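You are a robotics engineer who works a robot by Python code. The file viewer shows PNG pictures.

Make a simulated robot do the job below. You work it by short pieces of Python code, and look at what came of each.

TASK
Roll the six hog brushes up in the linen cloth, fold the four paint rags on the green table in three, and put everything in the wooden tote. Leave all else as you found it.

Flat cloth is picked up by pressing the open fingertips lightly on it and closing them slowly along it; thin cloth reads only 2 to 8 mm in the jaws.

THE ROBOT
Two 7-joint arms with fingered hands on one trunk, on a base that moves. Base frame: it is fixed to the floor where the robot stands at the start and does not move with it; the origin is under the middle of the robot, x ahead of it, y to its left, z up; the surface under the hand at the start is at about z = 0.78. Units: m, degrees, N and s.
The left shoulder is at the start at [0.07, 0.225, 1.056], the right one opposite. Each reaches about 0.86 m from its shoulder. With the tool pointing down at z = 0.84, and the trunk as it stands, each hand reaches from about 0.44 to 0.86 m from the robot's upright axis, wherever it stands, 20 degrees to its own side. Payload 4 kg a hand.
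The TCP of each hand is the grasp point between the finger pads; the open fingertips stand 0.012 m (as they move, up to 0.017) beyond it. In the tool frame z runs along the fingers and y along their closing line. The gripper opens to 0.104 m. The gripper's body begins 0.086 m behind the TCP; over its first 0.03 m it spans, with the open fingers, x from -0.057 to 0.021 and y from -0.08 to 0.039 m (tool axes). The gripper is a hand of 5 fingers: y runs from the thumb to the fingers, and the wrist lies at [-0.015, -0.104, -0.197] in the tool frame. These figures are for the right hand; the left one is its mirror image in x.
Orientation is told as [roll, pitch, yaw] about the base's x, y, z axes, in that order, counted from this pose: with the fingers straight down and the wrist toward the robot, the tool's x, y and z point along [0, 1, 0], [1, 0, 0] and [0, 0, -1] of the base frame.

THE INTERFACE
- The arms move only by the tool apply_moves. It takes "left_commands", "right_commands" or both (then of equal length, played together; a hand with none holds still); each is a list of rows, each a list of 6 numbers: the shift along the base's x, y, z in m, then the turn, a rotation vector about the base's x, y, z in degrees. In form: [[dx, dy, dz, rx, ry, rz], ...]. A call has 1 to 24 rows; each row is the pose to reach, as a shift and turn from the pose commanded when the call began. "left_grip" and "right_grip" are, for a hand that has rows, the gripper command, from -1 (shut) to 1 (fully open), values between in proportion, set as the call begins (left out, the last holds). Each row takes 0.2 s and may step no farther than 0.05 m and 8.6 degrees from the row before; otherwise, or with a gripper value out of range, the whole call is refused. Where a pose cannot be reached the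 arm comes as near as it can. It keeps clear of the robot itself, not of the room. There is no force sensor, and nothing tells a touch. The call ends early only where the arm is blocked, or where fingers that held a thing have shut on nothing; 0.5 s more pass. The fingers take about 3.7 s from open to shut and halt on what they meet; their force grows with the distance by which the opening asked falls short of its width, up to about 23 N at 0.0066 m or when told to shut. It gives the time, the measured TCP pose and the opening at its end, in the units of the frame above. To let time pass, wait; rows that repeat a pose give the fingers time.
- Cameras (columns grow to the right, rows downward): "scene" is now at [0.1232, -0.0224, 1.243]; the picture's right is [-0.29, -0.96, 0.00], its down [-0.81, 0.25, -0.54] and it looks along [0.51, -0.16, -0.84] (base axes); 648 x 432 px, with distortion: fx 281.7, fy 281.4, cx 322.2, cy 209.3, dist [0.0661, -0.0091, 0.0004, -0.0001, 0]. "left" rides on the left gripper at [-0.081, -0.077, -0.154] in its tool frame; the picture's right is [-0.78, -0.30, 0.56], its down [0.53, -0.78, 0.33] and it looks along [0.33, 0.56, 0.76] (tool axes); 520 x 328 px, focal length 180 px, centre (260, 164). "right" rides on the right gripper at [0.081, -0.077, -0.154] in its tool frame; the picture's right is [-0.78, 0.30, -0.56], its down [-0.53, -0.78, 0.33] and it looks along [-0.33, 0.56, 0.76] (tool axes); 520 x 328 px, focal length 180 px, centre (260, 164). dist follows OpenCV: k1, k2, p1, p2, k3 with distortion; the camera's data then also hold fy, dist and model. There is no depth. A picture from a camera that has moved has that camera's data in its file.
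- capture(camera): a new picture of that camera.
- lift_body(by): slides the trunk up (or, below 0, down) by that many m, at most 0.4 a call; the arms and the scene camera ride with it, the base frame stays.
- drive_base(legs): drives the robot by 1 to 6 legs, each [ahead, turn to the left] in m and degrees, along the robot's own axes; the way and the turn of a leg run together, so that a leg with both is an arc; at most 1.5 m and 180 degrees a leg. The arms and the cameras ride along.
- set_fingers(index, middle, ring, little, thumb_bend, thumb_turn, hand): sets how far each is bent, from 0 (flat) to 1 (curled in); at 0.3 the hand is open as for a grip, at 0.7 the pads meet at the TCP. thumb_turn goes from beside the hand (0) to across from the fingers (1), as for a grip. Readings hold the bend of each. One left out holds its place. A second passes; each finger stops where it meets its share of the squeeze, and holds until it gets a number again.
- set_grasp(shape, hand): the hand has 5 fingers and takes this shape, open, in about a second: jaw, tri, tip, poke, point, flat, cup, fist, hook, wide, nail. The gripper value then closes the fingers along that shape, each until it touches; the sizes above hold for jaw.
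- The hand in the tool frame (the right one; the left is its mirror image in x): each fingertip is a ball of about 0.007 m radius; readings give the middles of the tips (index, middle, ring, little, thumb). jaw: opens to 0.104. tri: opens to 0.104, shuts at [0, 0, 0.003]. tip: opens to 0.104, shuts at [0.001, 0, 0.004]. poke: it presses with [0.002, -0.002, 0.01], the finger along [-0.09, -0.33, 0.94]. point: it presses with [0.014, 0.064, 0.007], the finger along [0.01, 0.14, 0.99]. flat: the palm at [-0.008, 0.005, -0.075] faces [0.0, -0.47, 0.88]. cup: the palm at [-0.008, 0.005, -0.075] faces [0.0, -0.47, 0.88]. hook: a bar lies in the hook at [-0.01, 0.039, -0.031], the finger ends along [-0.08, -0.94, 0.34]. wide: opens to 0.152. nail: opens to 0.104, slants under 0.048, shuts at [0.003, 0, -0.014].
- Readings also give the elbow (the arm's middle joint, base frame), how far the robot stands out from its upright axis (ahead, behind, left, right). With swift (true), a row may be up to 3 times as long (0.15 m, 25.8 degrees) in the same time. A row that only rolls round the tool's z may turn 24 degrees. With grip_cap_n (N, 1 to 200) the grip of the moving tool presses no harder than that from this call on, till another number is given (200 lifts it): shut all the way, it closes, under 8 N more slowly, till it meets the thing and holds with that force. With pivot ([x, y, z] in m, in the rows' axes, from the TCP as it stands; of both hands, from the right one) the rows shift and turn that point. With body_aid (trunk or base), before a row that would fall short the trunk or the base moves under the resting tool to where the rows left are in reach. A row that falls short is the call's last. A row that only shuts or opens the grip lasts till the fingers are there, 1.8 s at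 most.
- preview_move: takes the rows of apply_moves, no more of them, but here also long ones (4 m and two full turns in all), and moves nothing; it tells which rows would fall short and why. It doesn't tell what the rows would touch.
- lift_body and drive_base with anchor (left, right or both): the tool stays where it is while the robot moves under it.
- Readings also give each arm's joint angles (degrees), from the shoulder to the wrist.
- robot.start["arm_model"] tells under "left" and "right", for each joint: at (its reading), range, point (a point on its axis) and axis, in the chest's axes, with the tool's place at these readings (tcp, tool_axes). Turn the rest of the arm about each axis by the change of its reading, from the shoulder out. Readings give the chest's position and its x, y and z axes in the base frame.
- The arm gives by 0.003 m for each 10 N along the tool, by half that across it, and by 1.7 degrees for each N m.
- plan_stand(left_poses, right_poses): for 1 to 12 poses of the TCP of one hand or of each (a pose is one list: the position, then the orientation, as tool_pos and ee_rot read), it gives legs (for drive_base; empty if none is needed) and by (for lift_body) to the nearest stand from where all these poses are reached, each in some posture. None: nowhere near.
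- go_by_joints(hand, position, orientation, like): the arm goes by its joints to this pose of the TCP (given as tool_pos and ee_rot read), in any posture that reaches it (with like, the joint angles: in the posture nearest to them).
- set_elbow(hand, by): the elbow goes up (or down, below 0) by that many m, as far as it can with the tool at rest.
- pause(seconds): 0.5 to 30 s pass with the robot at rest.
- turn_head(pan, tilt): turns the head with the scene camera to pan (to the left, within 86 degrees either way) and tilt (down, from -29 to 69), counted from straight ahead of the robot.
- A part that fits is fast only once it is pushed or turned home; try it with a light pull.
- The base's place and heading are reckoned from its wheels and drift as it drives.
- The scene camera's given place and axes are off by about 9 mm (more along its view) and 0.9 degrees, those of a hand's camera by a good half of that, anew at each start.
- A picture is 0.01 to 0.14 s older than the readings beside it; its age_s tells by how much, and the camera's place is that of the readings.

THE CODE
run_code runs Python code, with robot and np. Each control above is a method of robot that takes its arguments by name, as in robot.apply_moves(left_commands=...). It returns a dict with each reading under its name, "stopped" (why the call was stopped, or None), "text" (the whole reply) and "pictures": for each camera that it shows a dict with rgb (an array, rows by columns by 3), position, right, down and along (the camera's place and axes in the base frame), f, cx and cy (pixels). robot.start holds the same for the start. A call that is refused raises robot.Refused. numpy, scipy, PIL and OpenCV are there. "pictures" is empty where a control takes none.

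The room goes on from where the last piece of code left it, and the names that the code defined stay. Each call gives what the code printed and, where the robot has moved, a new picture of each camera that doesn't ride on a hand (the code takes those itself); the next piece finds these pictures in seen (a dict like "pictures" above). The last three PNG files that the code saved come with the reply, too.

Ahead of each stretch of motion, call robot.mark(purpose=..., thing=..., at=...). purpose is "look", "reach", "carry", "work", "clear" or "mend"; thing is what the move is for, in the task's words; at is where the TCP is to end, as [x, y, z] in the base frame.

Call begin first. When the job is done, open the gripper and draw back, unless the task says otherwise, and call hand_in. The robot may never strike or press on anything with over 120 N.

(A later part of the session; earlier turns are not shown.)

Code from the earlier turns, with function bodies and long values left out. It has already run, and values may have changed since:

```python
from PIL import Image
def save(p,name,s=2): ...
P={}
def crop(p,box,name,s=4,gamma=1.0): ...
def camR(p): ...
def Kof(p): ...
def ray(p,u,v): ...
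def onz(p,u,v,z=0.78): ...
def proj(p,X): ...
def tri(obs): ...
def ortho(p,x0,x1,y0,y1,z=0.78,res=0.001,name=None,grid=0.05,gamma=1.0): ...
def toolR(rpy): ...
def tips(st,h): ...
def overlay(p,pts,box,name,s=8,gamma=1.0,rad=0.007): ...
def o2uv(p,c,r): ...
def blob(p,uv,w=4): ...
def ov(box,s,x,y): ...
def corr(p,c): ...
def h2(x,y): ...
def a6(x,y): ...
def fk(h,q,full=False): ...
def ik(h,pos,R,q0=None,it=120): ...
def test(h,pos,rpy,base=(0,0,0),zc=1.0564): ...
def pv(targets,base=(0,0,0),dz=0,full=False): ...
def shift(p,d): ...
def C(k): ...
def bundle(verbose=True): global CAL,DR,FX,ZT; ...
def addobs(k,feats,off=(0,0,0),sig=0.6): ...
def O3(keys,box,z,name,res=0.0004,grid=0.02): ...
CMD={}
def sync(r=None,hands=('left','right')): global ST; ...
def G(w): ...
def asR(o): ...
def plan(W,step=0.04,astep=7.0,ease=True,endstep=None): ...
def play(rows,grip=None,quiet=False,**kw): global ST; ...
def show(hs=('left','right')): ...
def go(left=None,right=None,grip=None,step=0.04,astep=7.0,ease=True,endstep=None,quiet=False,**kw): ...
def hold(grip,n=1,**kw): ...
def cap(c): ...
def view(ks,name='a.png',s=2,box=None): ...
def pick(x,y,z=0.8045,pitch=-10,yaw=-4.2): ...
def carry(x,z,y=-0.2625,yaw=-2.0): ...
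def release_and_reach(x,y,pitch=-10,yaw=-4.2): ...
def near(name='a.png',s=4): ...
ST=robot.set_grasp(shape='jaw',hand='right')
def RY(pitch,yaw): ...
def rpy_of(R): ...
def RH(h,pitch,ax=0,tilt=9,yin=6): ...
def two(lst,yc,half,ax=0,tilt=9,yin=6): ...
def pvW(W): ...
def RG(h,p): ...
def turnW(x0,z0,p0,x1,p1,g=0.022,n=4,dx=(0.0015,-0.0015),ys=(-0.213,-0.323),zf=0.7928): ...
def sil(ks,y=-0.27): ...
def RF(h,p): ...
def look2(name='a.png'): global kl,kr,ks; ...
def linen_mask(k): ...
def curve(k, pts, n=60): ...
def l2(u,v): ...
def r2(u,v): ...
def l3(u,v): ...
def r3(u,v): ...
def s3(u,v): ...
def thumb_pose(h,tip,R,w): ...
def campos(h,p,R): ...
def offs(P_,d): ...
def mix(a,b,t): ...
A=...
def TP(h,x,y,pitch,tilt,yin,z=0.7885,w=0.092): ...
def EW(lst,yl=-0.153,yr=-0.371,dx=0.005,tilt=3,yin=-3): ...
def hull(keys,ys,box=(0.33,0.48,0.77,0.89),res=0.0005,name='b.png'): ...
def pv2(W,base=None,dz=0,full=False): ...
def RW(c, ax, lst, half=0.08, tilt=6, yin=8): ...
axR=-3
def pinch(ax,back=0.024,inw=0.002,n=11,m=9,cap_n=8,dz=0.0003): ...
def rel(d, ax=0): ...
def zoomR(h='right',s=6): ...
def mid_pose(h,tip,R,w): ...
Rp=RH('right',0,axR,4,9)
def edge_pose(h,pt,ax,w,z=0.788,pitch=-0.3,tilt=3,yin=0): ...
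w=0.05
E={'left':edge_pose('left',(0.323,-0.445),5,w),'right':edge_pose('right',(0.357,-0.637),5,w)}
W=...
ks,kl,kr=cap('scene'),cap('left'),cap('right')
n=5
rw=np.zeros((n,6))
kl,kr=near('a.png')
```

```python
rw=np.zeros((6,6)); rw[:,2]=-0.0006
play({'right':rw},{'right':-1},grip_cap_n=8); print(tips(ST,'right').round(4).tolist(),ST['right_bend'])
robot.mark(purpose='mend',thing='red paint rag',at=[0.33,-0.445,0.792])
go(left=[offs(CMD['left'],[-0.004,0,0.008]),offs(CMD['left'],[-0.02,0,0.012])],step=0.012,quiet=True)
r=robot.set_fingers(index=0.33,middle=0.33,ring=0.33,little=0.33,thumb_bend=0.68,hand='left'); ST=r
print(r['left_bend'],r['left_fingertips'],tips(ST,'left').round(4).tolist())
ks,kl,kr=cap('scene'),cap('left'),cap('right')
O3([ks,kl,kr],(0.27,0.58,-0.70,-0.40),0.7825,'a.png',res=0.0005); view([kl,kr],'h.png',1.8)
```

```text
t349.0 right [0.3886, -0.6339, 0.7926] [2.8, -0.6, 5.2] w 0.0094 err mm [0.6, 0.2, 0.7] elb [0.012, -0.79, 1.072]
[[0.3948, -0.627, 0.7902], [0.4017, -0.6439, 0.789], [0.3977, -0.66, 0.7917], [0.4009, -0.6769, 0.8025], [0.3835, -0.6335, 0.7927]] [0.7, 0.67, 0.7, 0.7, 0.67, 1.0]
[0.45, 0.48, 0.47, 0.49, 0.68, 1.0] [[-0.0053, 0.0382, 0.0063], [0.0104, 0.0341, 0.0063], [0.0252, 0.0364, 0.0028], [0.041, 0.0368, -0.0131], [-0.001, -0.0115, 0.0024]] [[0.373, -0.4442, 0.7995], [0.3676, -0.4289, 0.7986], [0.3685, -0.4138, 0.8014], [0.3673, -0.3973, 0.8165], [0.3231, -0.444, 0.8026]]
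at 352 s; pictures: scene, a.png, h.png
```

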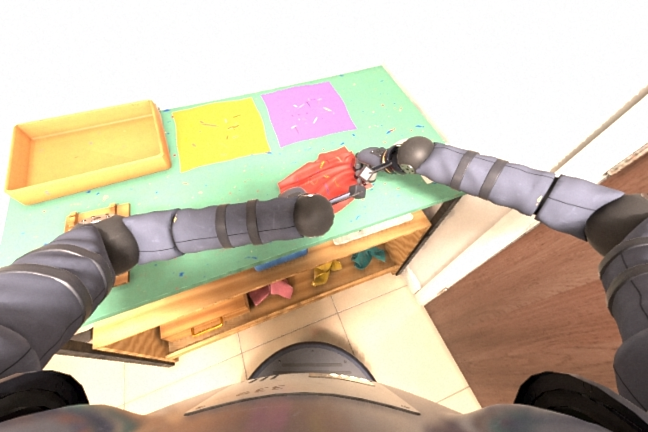

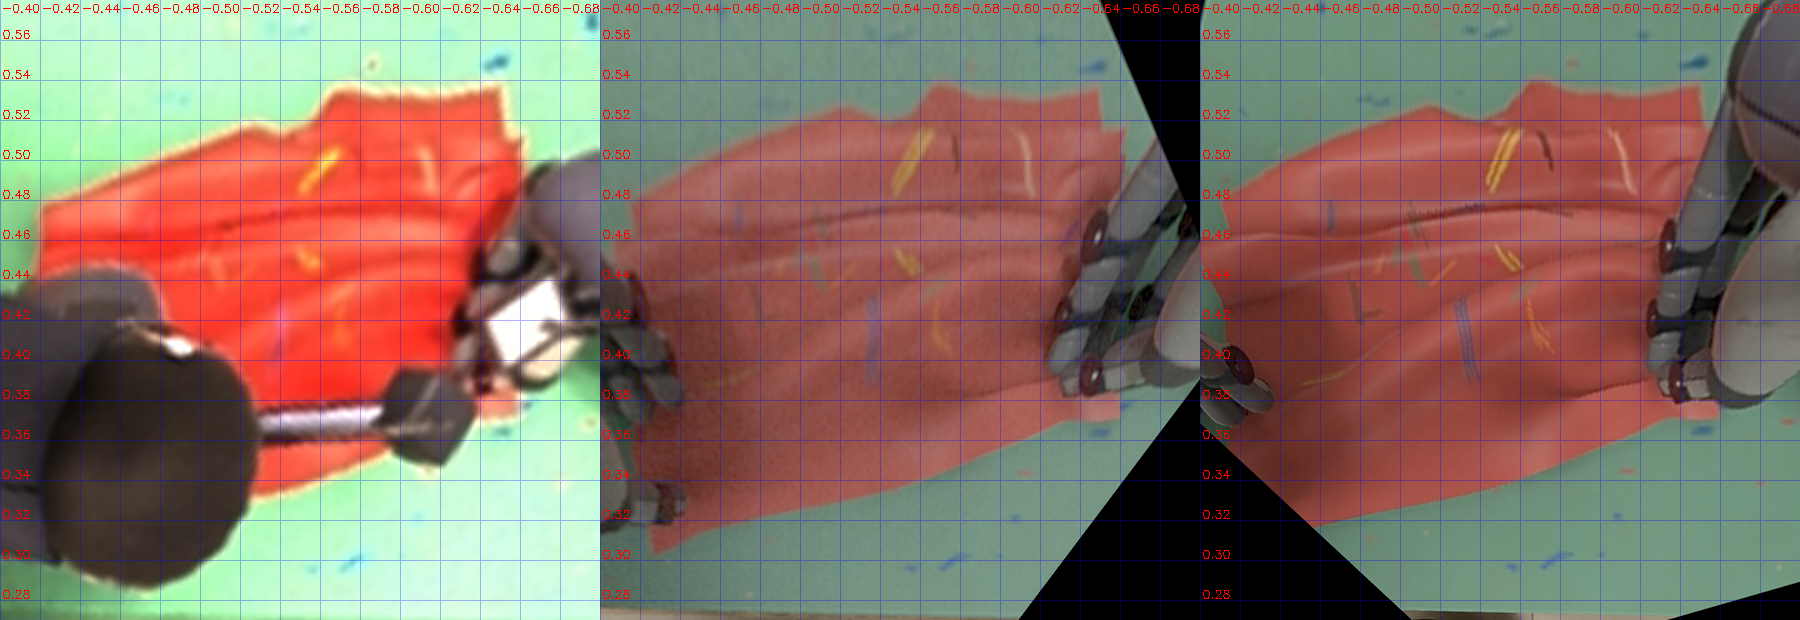

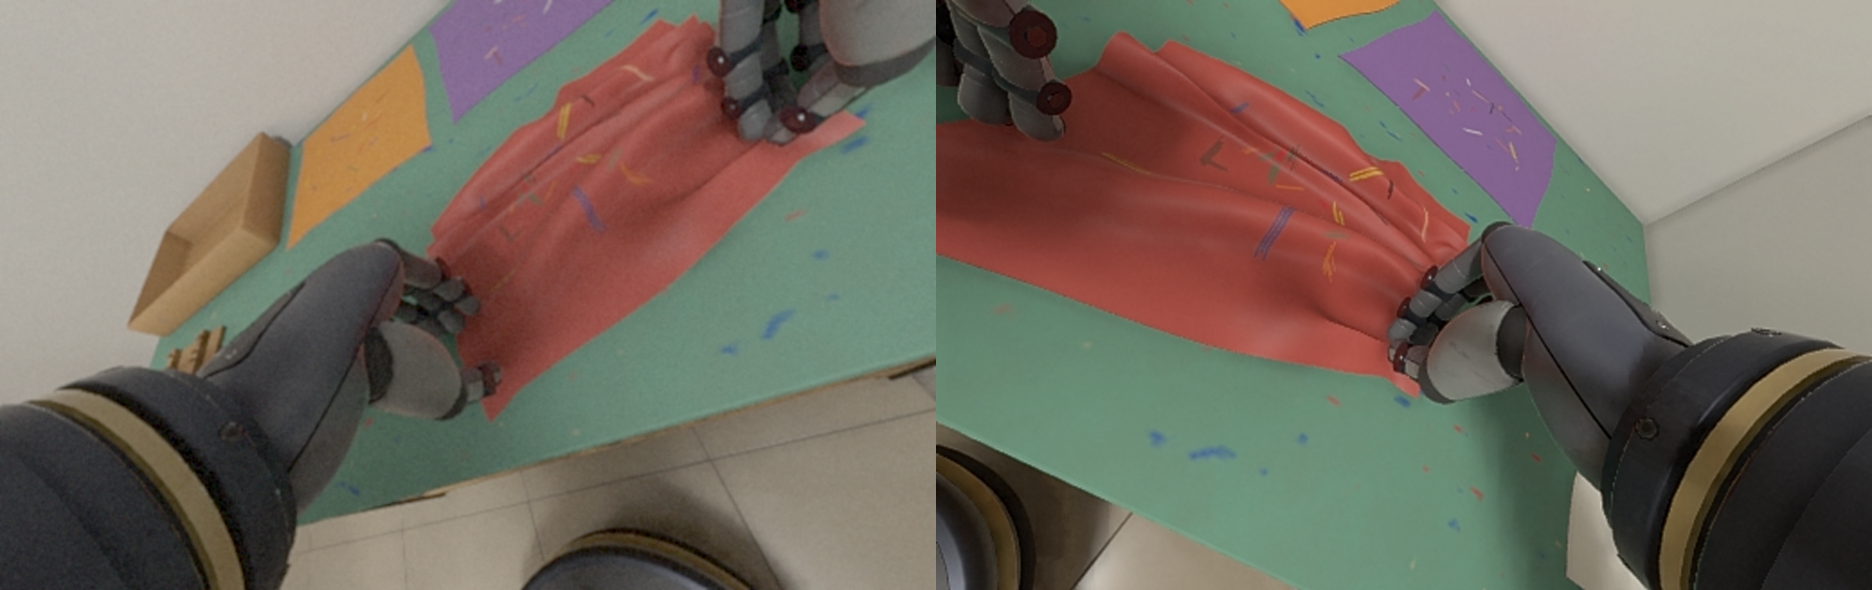

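```python
r=robot.set_fingers(index=0.33,middle=0.33,ring=0.33,little=0.33,hand='left'); ST=r
ft=np.array(r['left_fingertips']); print(r['left_bend'],ft.tolist())
Rl=RH('left',-1.3,5,1,0); p=np.array([0.321,-0.444,0.788])-Rl@ft[4]
go(left=[(p+[0,0,0.004],Rl),(p,Rl)],step=0.005,endstep=0.002); print(tips(ST,'left').round(4).tolist())
ims=[cap('left')]; ims2=[cap('right')]
for i in range(3):
    r=robot.set_fingers(index=0.76,middle=0.76,ring=0.7,little=0.7,hand='left'); ST=r
    print(r['left_bend'],r['left_tool_pos'],tips(ST,'left').round(4).tolist()); ims.append(cap('left')); ims2.append(cap('right'))
    if r['left_bend'][0]>0.66: break
Image.fromarray(np.vstack([np.hstack([overlay(P[k],[],(210,140,330,260),None,3.9,0.6) for k in ims]),np.hstack([overlay(P[k],[],(0,40,120,160),None,3.9,0.7) for k in ims2])])).save('a.png')
```

```text
[0.35, 0.37, 0.33, 0.46, 0.69, 1.0] [[-0.0063, 0.052, 0.0056], [0.0117, 0.0501, 0.0046], [0.0265, 0.0551, 0.0011], [0.0412, 0.0422, -0.0137], [-0.001, -0.0115, 0.0024]]
t354.4 left [0.3322, -0.442, 0.793] [-1.2, -0.9, 5.0] w 0.0493 err mm [-0.1, -0.0, 2.4] elb [0.292, -0.129, 0.987]
[[0.3868, -0.4437, 0.7903], [0.3857, -0.4265, 0.7901], [0.3848, -0.4108, 0.7922], [0.3704, -0.397, 0.8065], [0.3225, -0.4436, 0.7899]]
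[0.41, 0.45, 0.47, 0.57, 0.69, 1.0] [0.3333, -0.442, 0.7934] [[0.3747, -0.4487, 0.7874], [0.3706, -0.4265, 0.7899], [0.3666, -0.4087, 0.7913], [0.354, -0.3965, 0.8041], [0.3223, -0.4426, 0.7898]]
[0.44, 0.62, 0.56, 0.67, 0.69, 1.0] [0.3338, -0.4419, 0.7935] [[0.3717, -0.4483, 0.7859], [0.3533, -0.4294, 0.7927], [0.3556, -0.4098, 0.7912], [0.3413, -0.3962, 0.8049], [0.3228, -0.4426, 0.7898]]
[0.44, 0.73, 0.68, 0.7, 0.68, 1.0] [0.3339, -0.4417, 0.7933] [[0.3713, -0.4479, 0.7871], [0.3375, -0.4308, 0.7979], [0.3399, -0.4137, 0.7921], [0.3398, -0.3974, 0.805], [0.3237, -0.4435, 0.7892]]
at 358 s; pictures: scene, a.png
```

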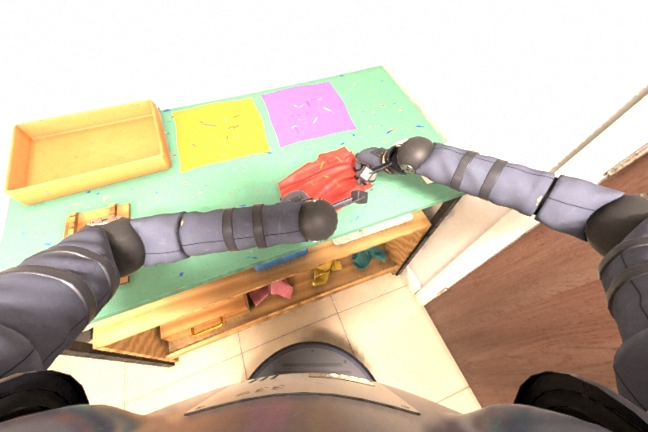

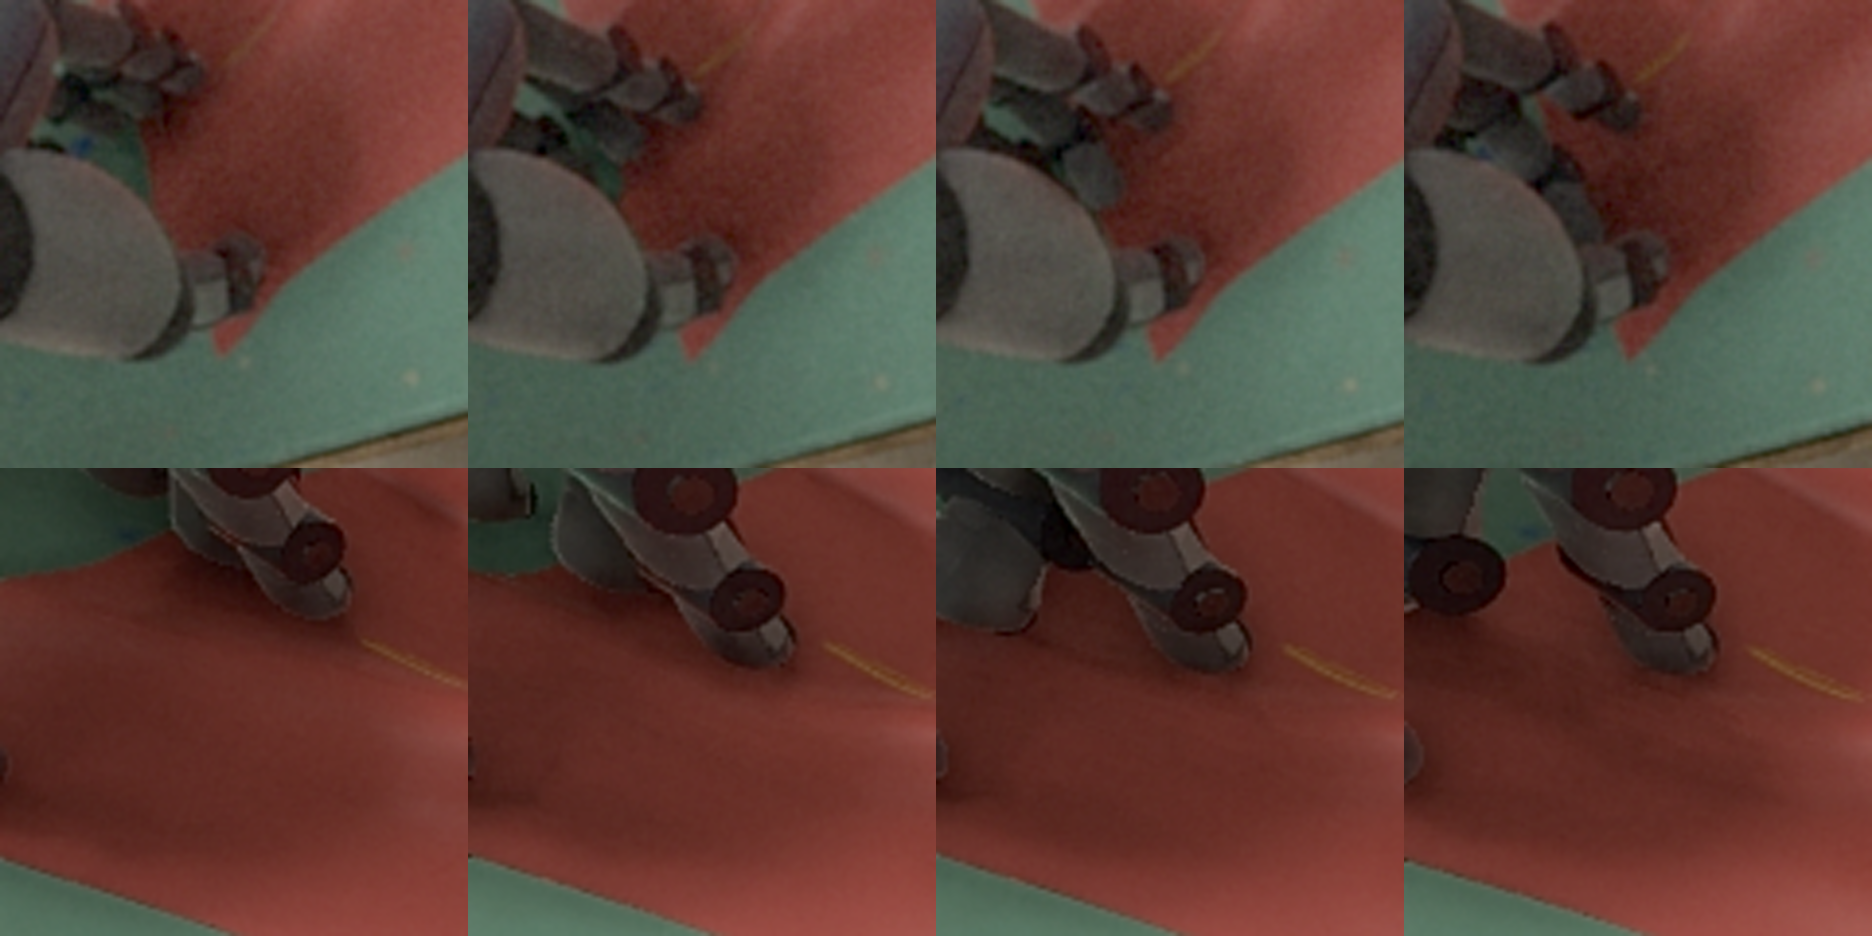

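```python
w=0.06
a=thumb_pose('left',[0.321,-0.446,0.788],RH('left',-1.0,5,1,0),w)
go(left=[offs(CMD['left'],[0.002,0,0.008]),offs(a,[0,0,0.012]),offs(a,[0,0,0.01])],grip={'left':G(w)},step=0.004,ease=False,quiet=True,grip_cap_n=200)
go(left=[a],step=0.005,endstep=0.002); print(tips(ST,'left').round(4).tolist())
k0=cap('left')
n=13; t=np.minimum(1,np.arange(1,n+1)/11); rw=np.zeros((n,6)); rw[:,0]=-0.024*t; rw[:,1]=-0.002*t
play({'left':rw},{'left':-1}); print(tips(ST,'left').round(4).tolist())
kl,kr=near('a.png'); view([kl,kr],'h.png',1.8)
```

```text
t361.8 left [0.359, -0.4424, 0.793] [-1.2, -1.1, 5.0] w 0.0598 err mm [0.2, 0.2, 1.5] elb [0.299, -0.126, 0.995]
[[0.3964, -0.4455, 0.7902], [0.3955, -0.4283, 0.79], [0.3947, -0.4114, 0.7943], [0.3946, -0.3958, 0.8047], [0.3208, -0.446, 0.7895]]
t364.9 left [0.3344, -0.4452, 0.7935] [-1.3, -1.0, 5.1] w 0.0003 err mm [-0.4, -0.6, 2.0] elb [0.292, -0.132, 0.987]
[[0.3367, -0.4514, 0.7898], [0.3488, -0.4333, 0.7905], [0.3352, -0.4176, 0.7924], [0.3343, -0.4014, 0.8041], [0.3231, -0.4463, 0.7903]]
at 365 s; pictures: scene, a.png, h.png
```

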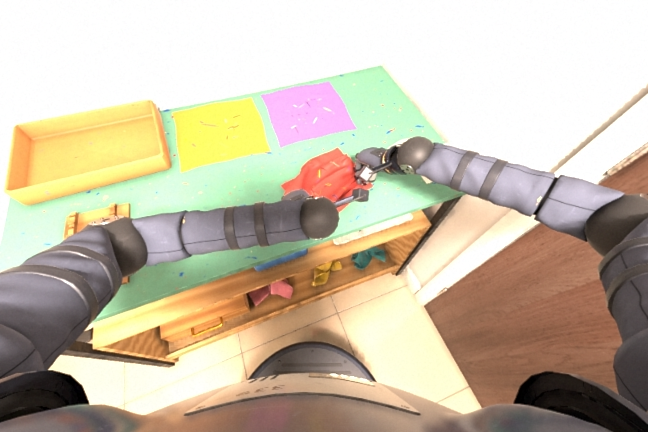

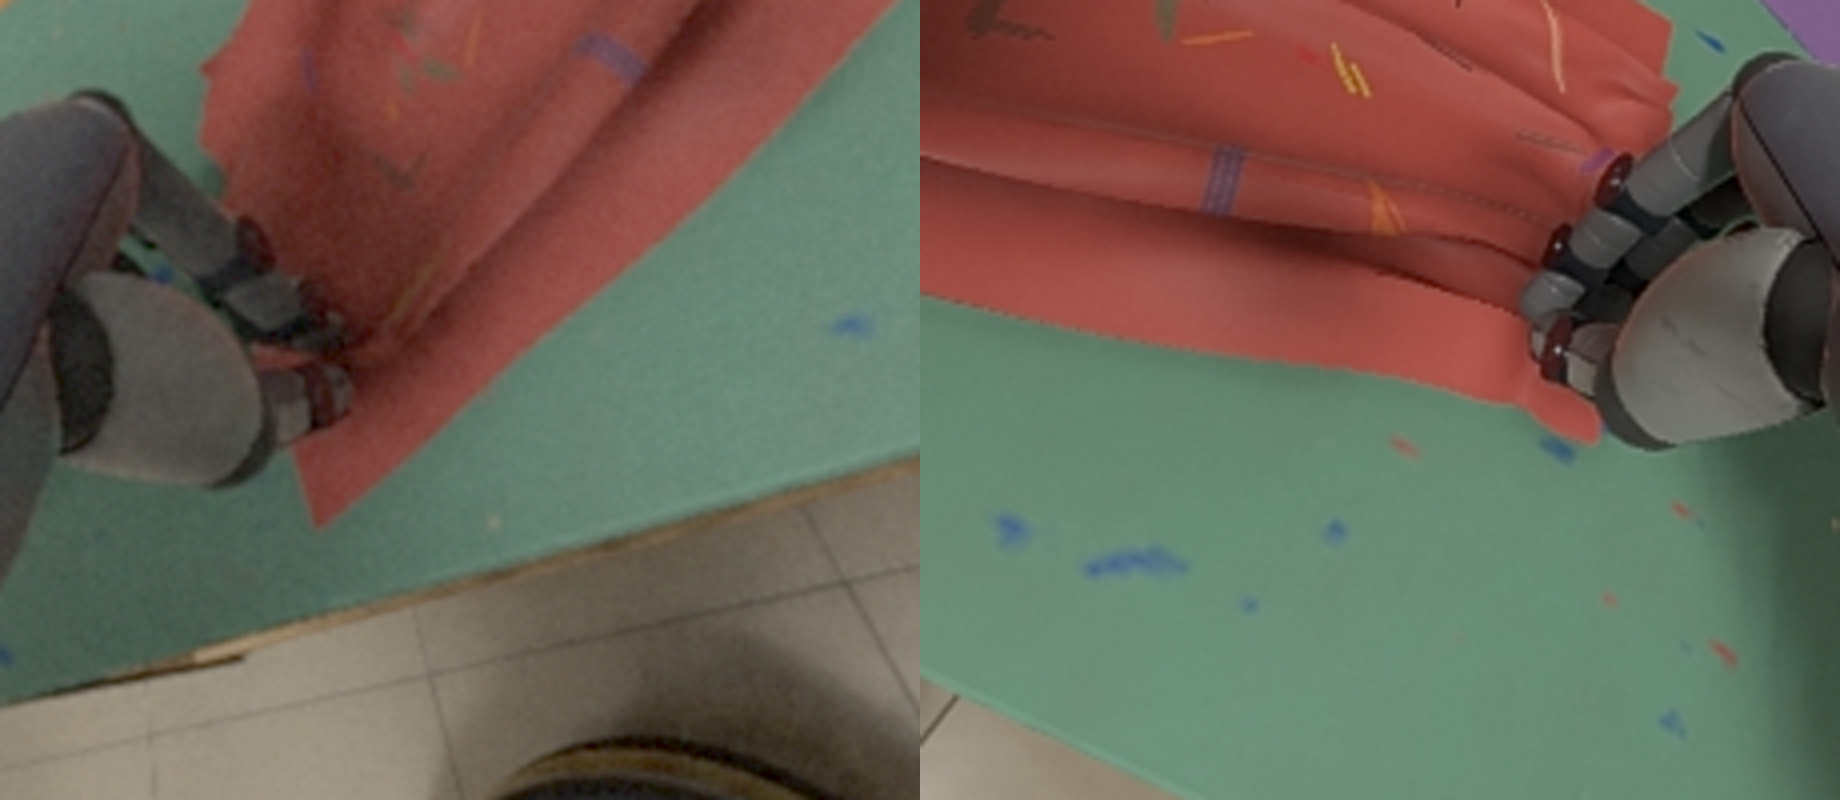

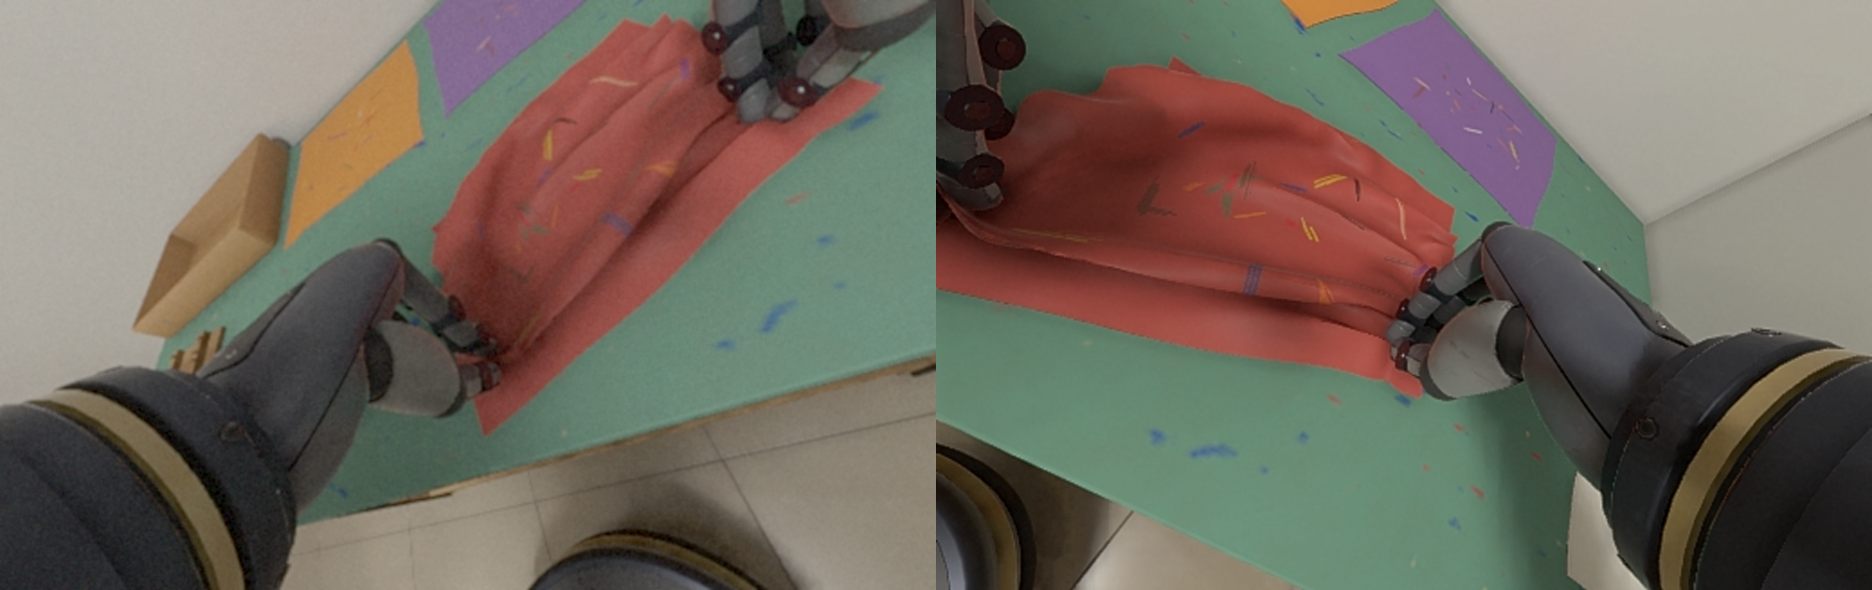

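```python
robot.mark(purpose='work',thing='red paint rag',at=[0.40,-0.63,0.88])
W={'left':[([0.336,-0.445,0.80],RH('left',-1,5,1,0)),([0.355,-0.446,0.835],RH('left',-6,3,3,2)),([0.385,-0.447,0.88],RH('left',-15,0,4,4))],
   'right':[([0.388,-0.633,0.80],RH('right',-1,5,3,0)),([0.39,-0.63,0.835],RH('right',-6,3,4,2)),([0.395,-0.627,0.88],RH('right',-15,0,4,4))]}
go(**W,step=0.012)
for h in A: print(tips(ST,h).round(4).tolist())
ks,kl,kr=cap('scene'),cap('left'),cap('right'); view([kl,kr],'h.png',1.8); view([ks],'s.png',7,(250,120,420,250))
```

```text
STOPPED stopped in row 6 (right hand): the held thing left the tool; the commanded pose is now the measured one
t366.6 left [0.3568, -0.4461, 0.839] [-2.6, -6.7, 0.5] w 0.0 err mm [0.0, 0.0, 0.0] elb [0.31, -0.123, 1.01]
t366.6 right [0.39, -0.6304, 0.839] [3.9, -6.7, 5.0] w 0.0 err mm [0.0, 0.0, 0.0] elb [-0.007, -0.803, 1.081]
[[0.3629, -0.4521, 0.8352], [0.3674, -0.4351, 0.8385], [0.3599, -0.4187, 0.8376], [0.3601, -0.4029, 0.8499], [0.3551, -0.441, 0.8372]]
[[0.3945, -0.6235, 0.836], [0.3962, -0.6408, 0.8368], [0.3962, -0.657, 0.8374], [0.3977, -0.6741, 0.8483], [0.3862, -0.6308, 0.8354]]
at 367 s; pictures: scene, h.png, s.png
```

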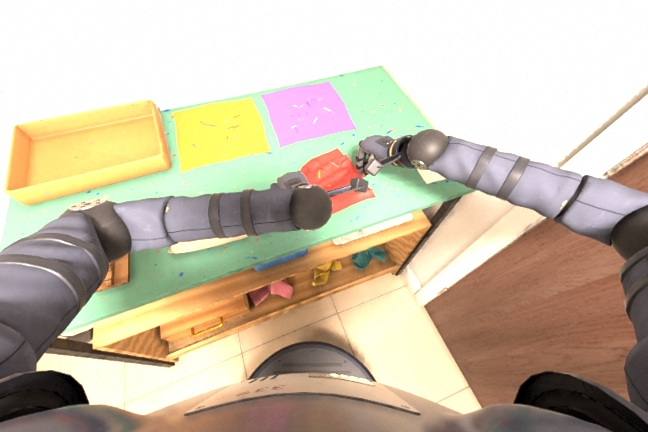

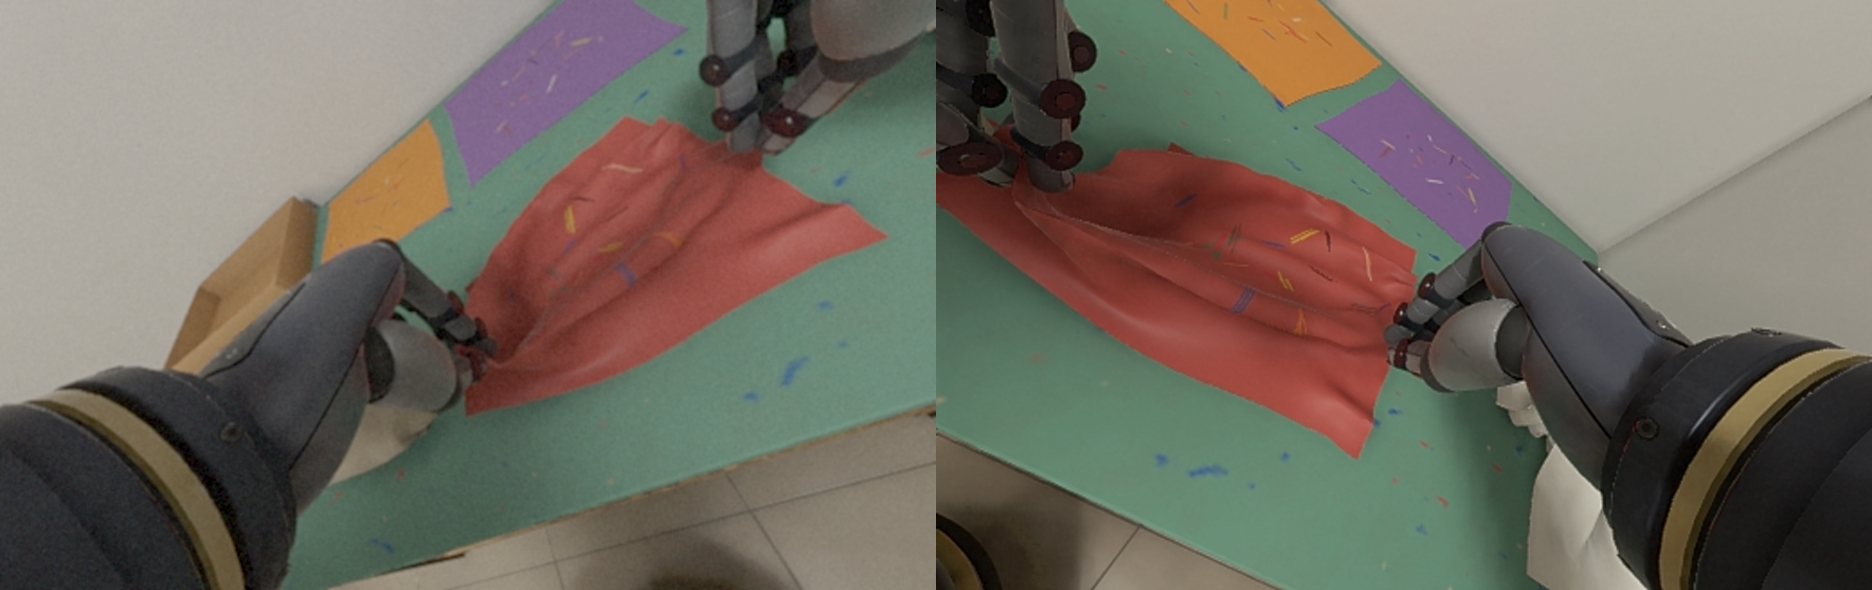

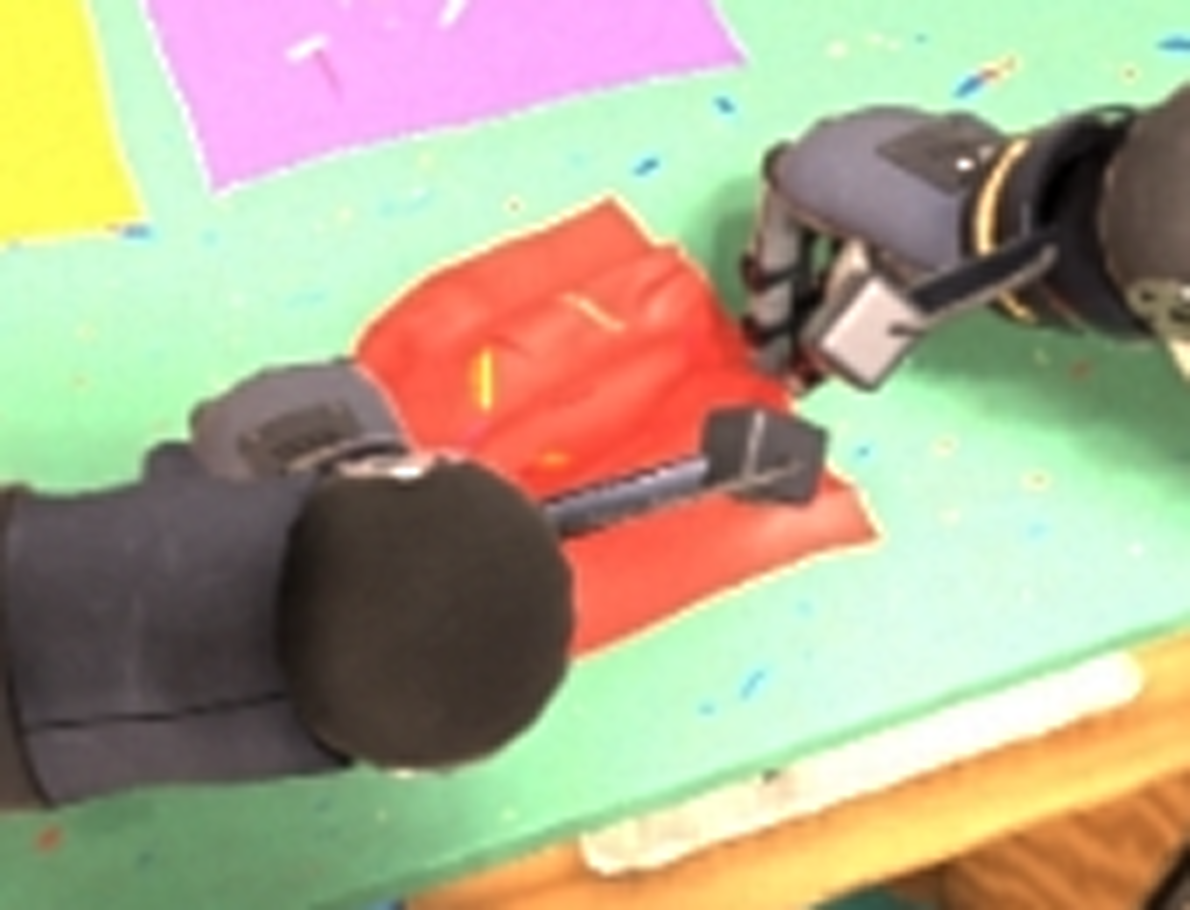

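```python
show()
ks=[cap('scene'),cap('left'),cap('right')]
print(ks)
view(ks[:1],'a.png',2)
view(ks[1:],'b.png',1.7)
```

```text
t366.6 left [0.3568, -0.4461, 0.839] [-2.6, -6.7, 0.5] w 0.0 err mm [0.0, 0.0, 0.0] elb [0.31, -0.123, 1.01]
t366.6 right [0.39, -0.6304, 0.839] [3.9, -6.7, 5.0] w 0.0 err mm [0.0, 0.0, 0.0] elb [-0.007, -0.803, 1.081]
['scene278', 'left279', 'right280']
at 367 s; pictures: a.png, b.png
```

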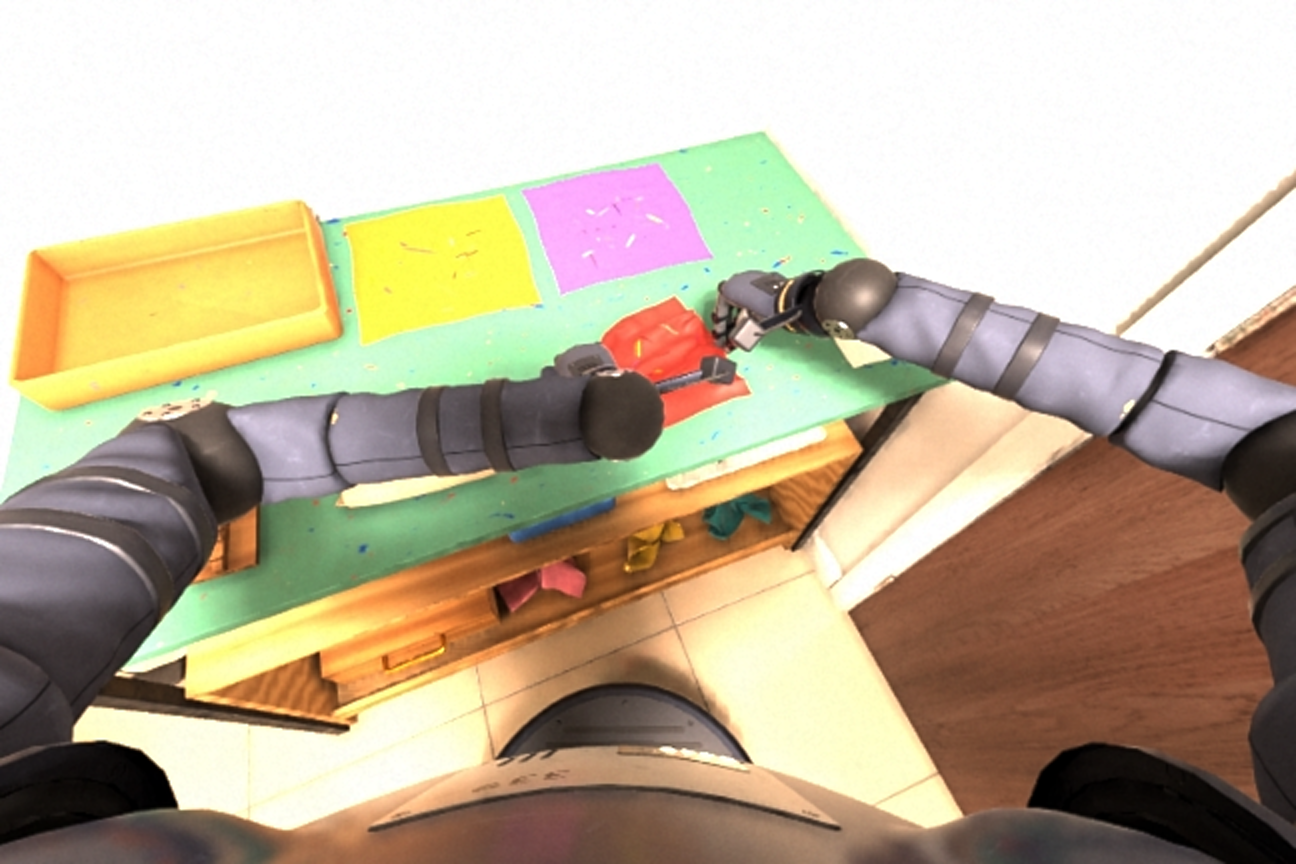

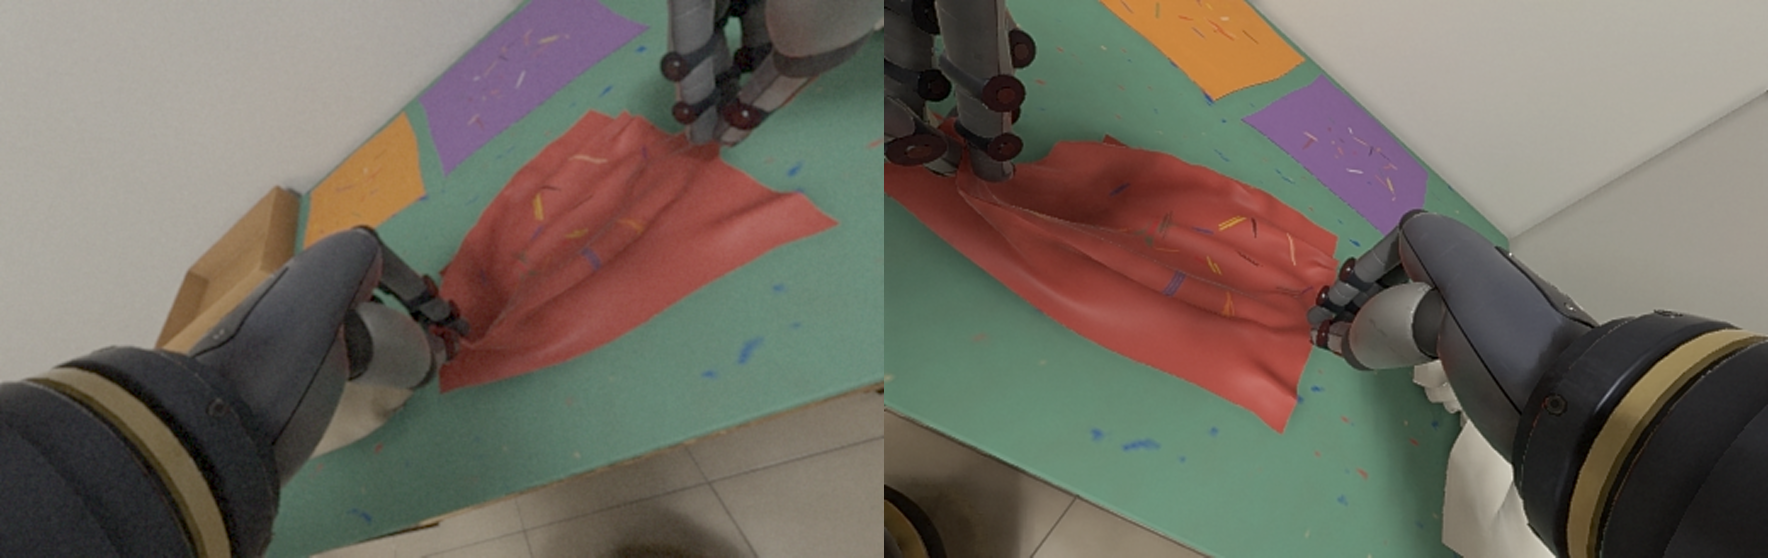

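```python
O3(['scene278','left279','right280'],(0.26,0.60,-0.72,-0.38),0.783,'a.png',res=0.00055)
print(ST['text'])
```

```text
time: 366.6
left_tool_pos: [0.3568, -0.4461, 0.839]
left_ee_rot: [-2.6, -6.7, 0.5]
left_grip_width: 0.0
left_shape: jaw
left_bend: [0.68, 0.68, 0.71, 0.71, 0.71, 1.0]
left_fingertips: [[-0.0058, 0.0056, 0.0048], [0.011, 0.0106, 0.0013], [0.0274, 0.0032, 0.0005], [0.0427, 0.0049, -0.0123], [0.0052, -0.0019, 0.0014]]
left_joint angles: [51.2, 19.0, -83.2, 107.9, 9.8, -103.9, 101.9]
left_elbow: [0.31, -0.123, 1.01]
right_tool_pos: [0.39, -0.6304, 0.839]
right_ee_rot: [3.9, -6.7, 5.0]
right_grip_width: 0.0
right_shape: jaw
right_bend: [0.7, 0.71, 0.71, 0.71, 0.7, 1.0]
right_fingertips: [[0.0062, 0.0047, 0.004], [-0.0111, 0.005, 0.0021], [-0.0271, 0.0036, 0.0002], [-0.0435, 0.0049, -0.0118], [-0.0003, -0.0042, 0.0031]]
right_joint angles: [59.4, 43.2, -80.6, 95.4, 45.2, -40.3, 37.0]
right_elbow: [-0.007, -0.803, 1.081]
left joints allow a turn about the tool's z of: [100.0, -20.0]
right joints allow a turn about the tool's z of: [170.0, -20.0]
trunk travel left (down, up): [-0.702, 0.238]
robot x, y, heading: [-0.1061, -0.289, -22.8]
stands out: [0.64, 0.27, 0.37, 0.51]
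chest position: [-0.1059, -0.2886, 1.2074]
chest axes: [[0.922, -0.3873, 0.0001], [0.3873, 0.922, 0.0002], [-0.0001, -0.0002, 1.0]]
head pan, tilt: [0.1, 58.1]
stopped in row 6 (right hand): the held thing left the tool; the commanded pose is now the measured one
at 367 s; pictures: a.png
```

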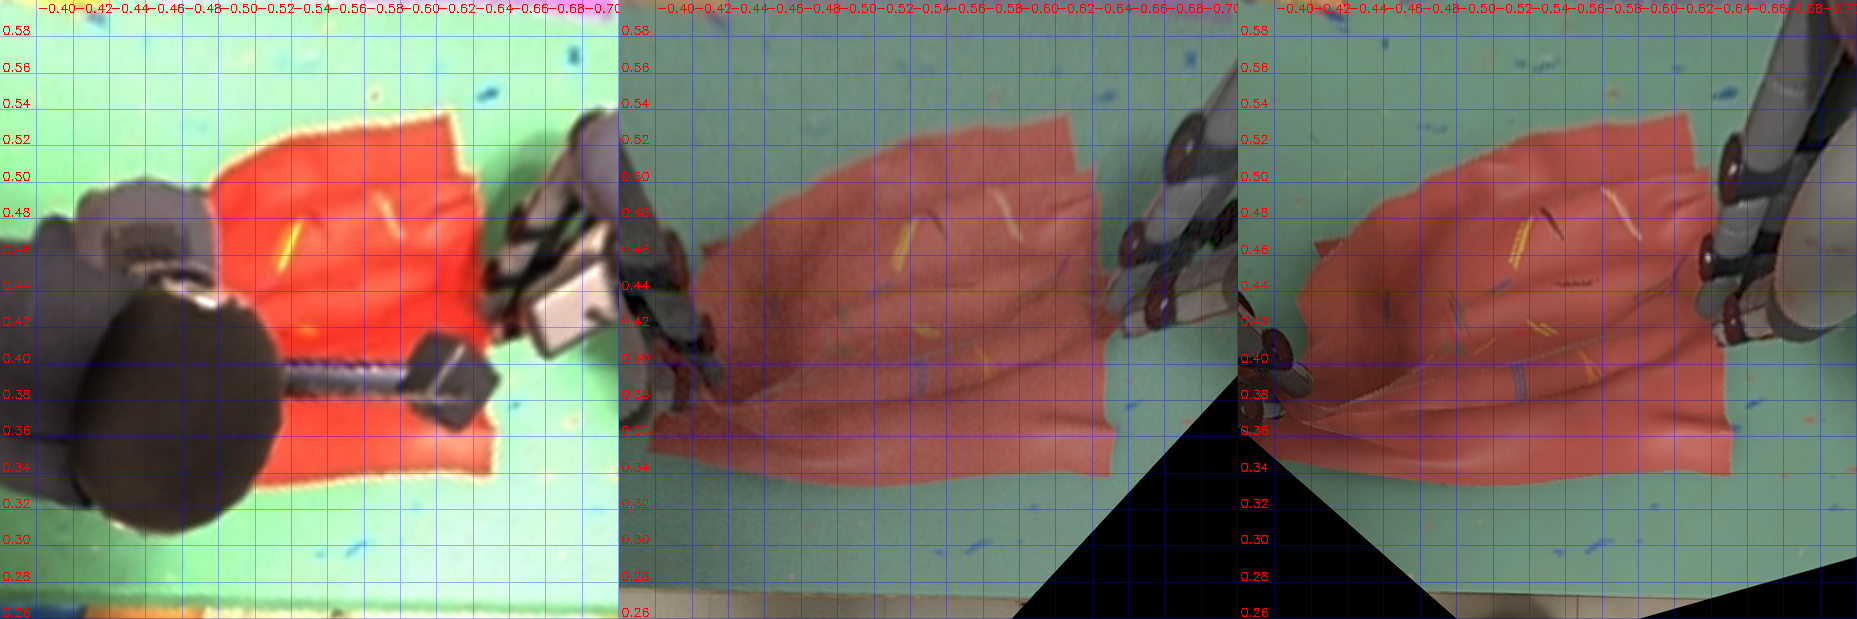

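```python
a=overlay(P['left279'],[],(330,50,510,160),None,5,0.55); b=overlay(P['right280'],[],(150,100,330,270),None,5,0.7)
H=max(a.shape[0],b.shape[0]); Image.fromarray(np.hstack([np.pad(i,((0,H-i.shape[0]),(0,0),(0,0))) for i in (a,b)])).save('a.png')
a=overlay(P['left279'],[],(220,130,360,250),None,6,0.55); b=overlay(P['right280'],[],(0,40,160,180),None,6,0.7)
H=max(a.shape[0],b.shape[0]); Image.fromarray(np.hstack([np.pad(i,((0,H-i.shape[0]),(0,0),(0,0))) for i in (a,b)])).save('b.png')
print(tips(ST,'left').round(3)); print(tips(ST,'right').round(3))
```

```text
[[ 0.363 -0.452  0.835]
 [ 0.367 -0.435  0.838]
 [ 0.36  -0.419  0.838]
 [ 0.36  -0.403  0.85 ]
 [ 0.355 -0.441  0.837]]
[[ 0.395 -0.624  0.836]
 [ 0.396 -0.641  0.837]
 [ 0.396 -0.657  0.837]
 [ 0.398 -0.674  0.848]
 [ 0.386 -0.631  0.835]]
at 367 s; pictures: a.png, b.png
```

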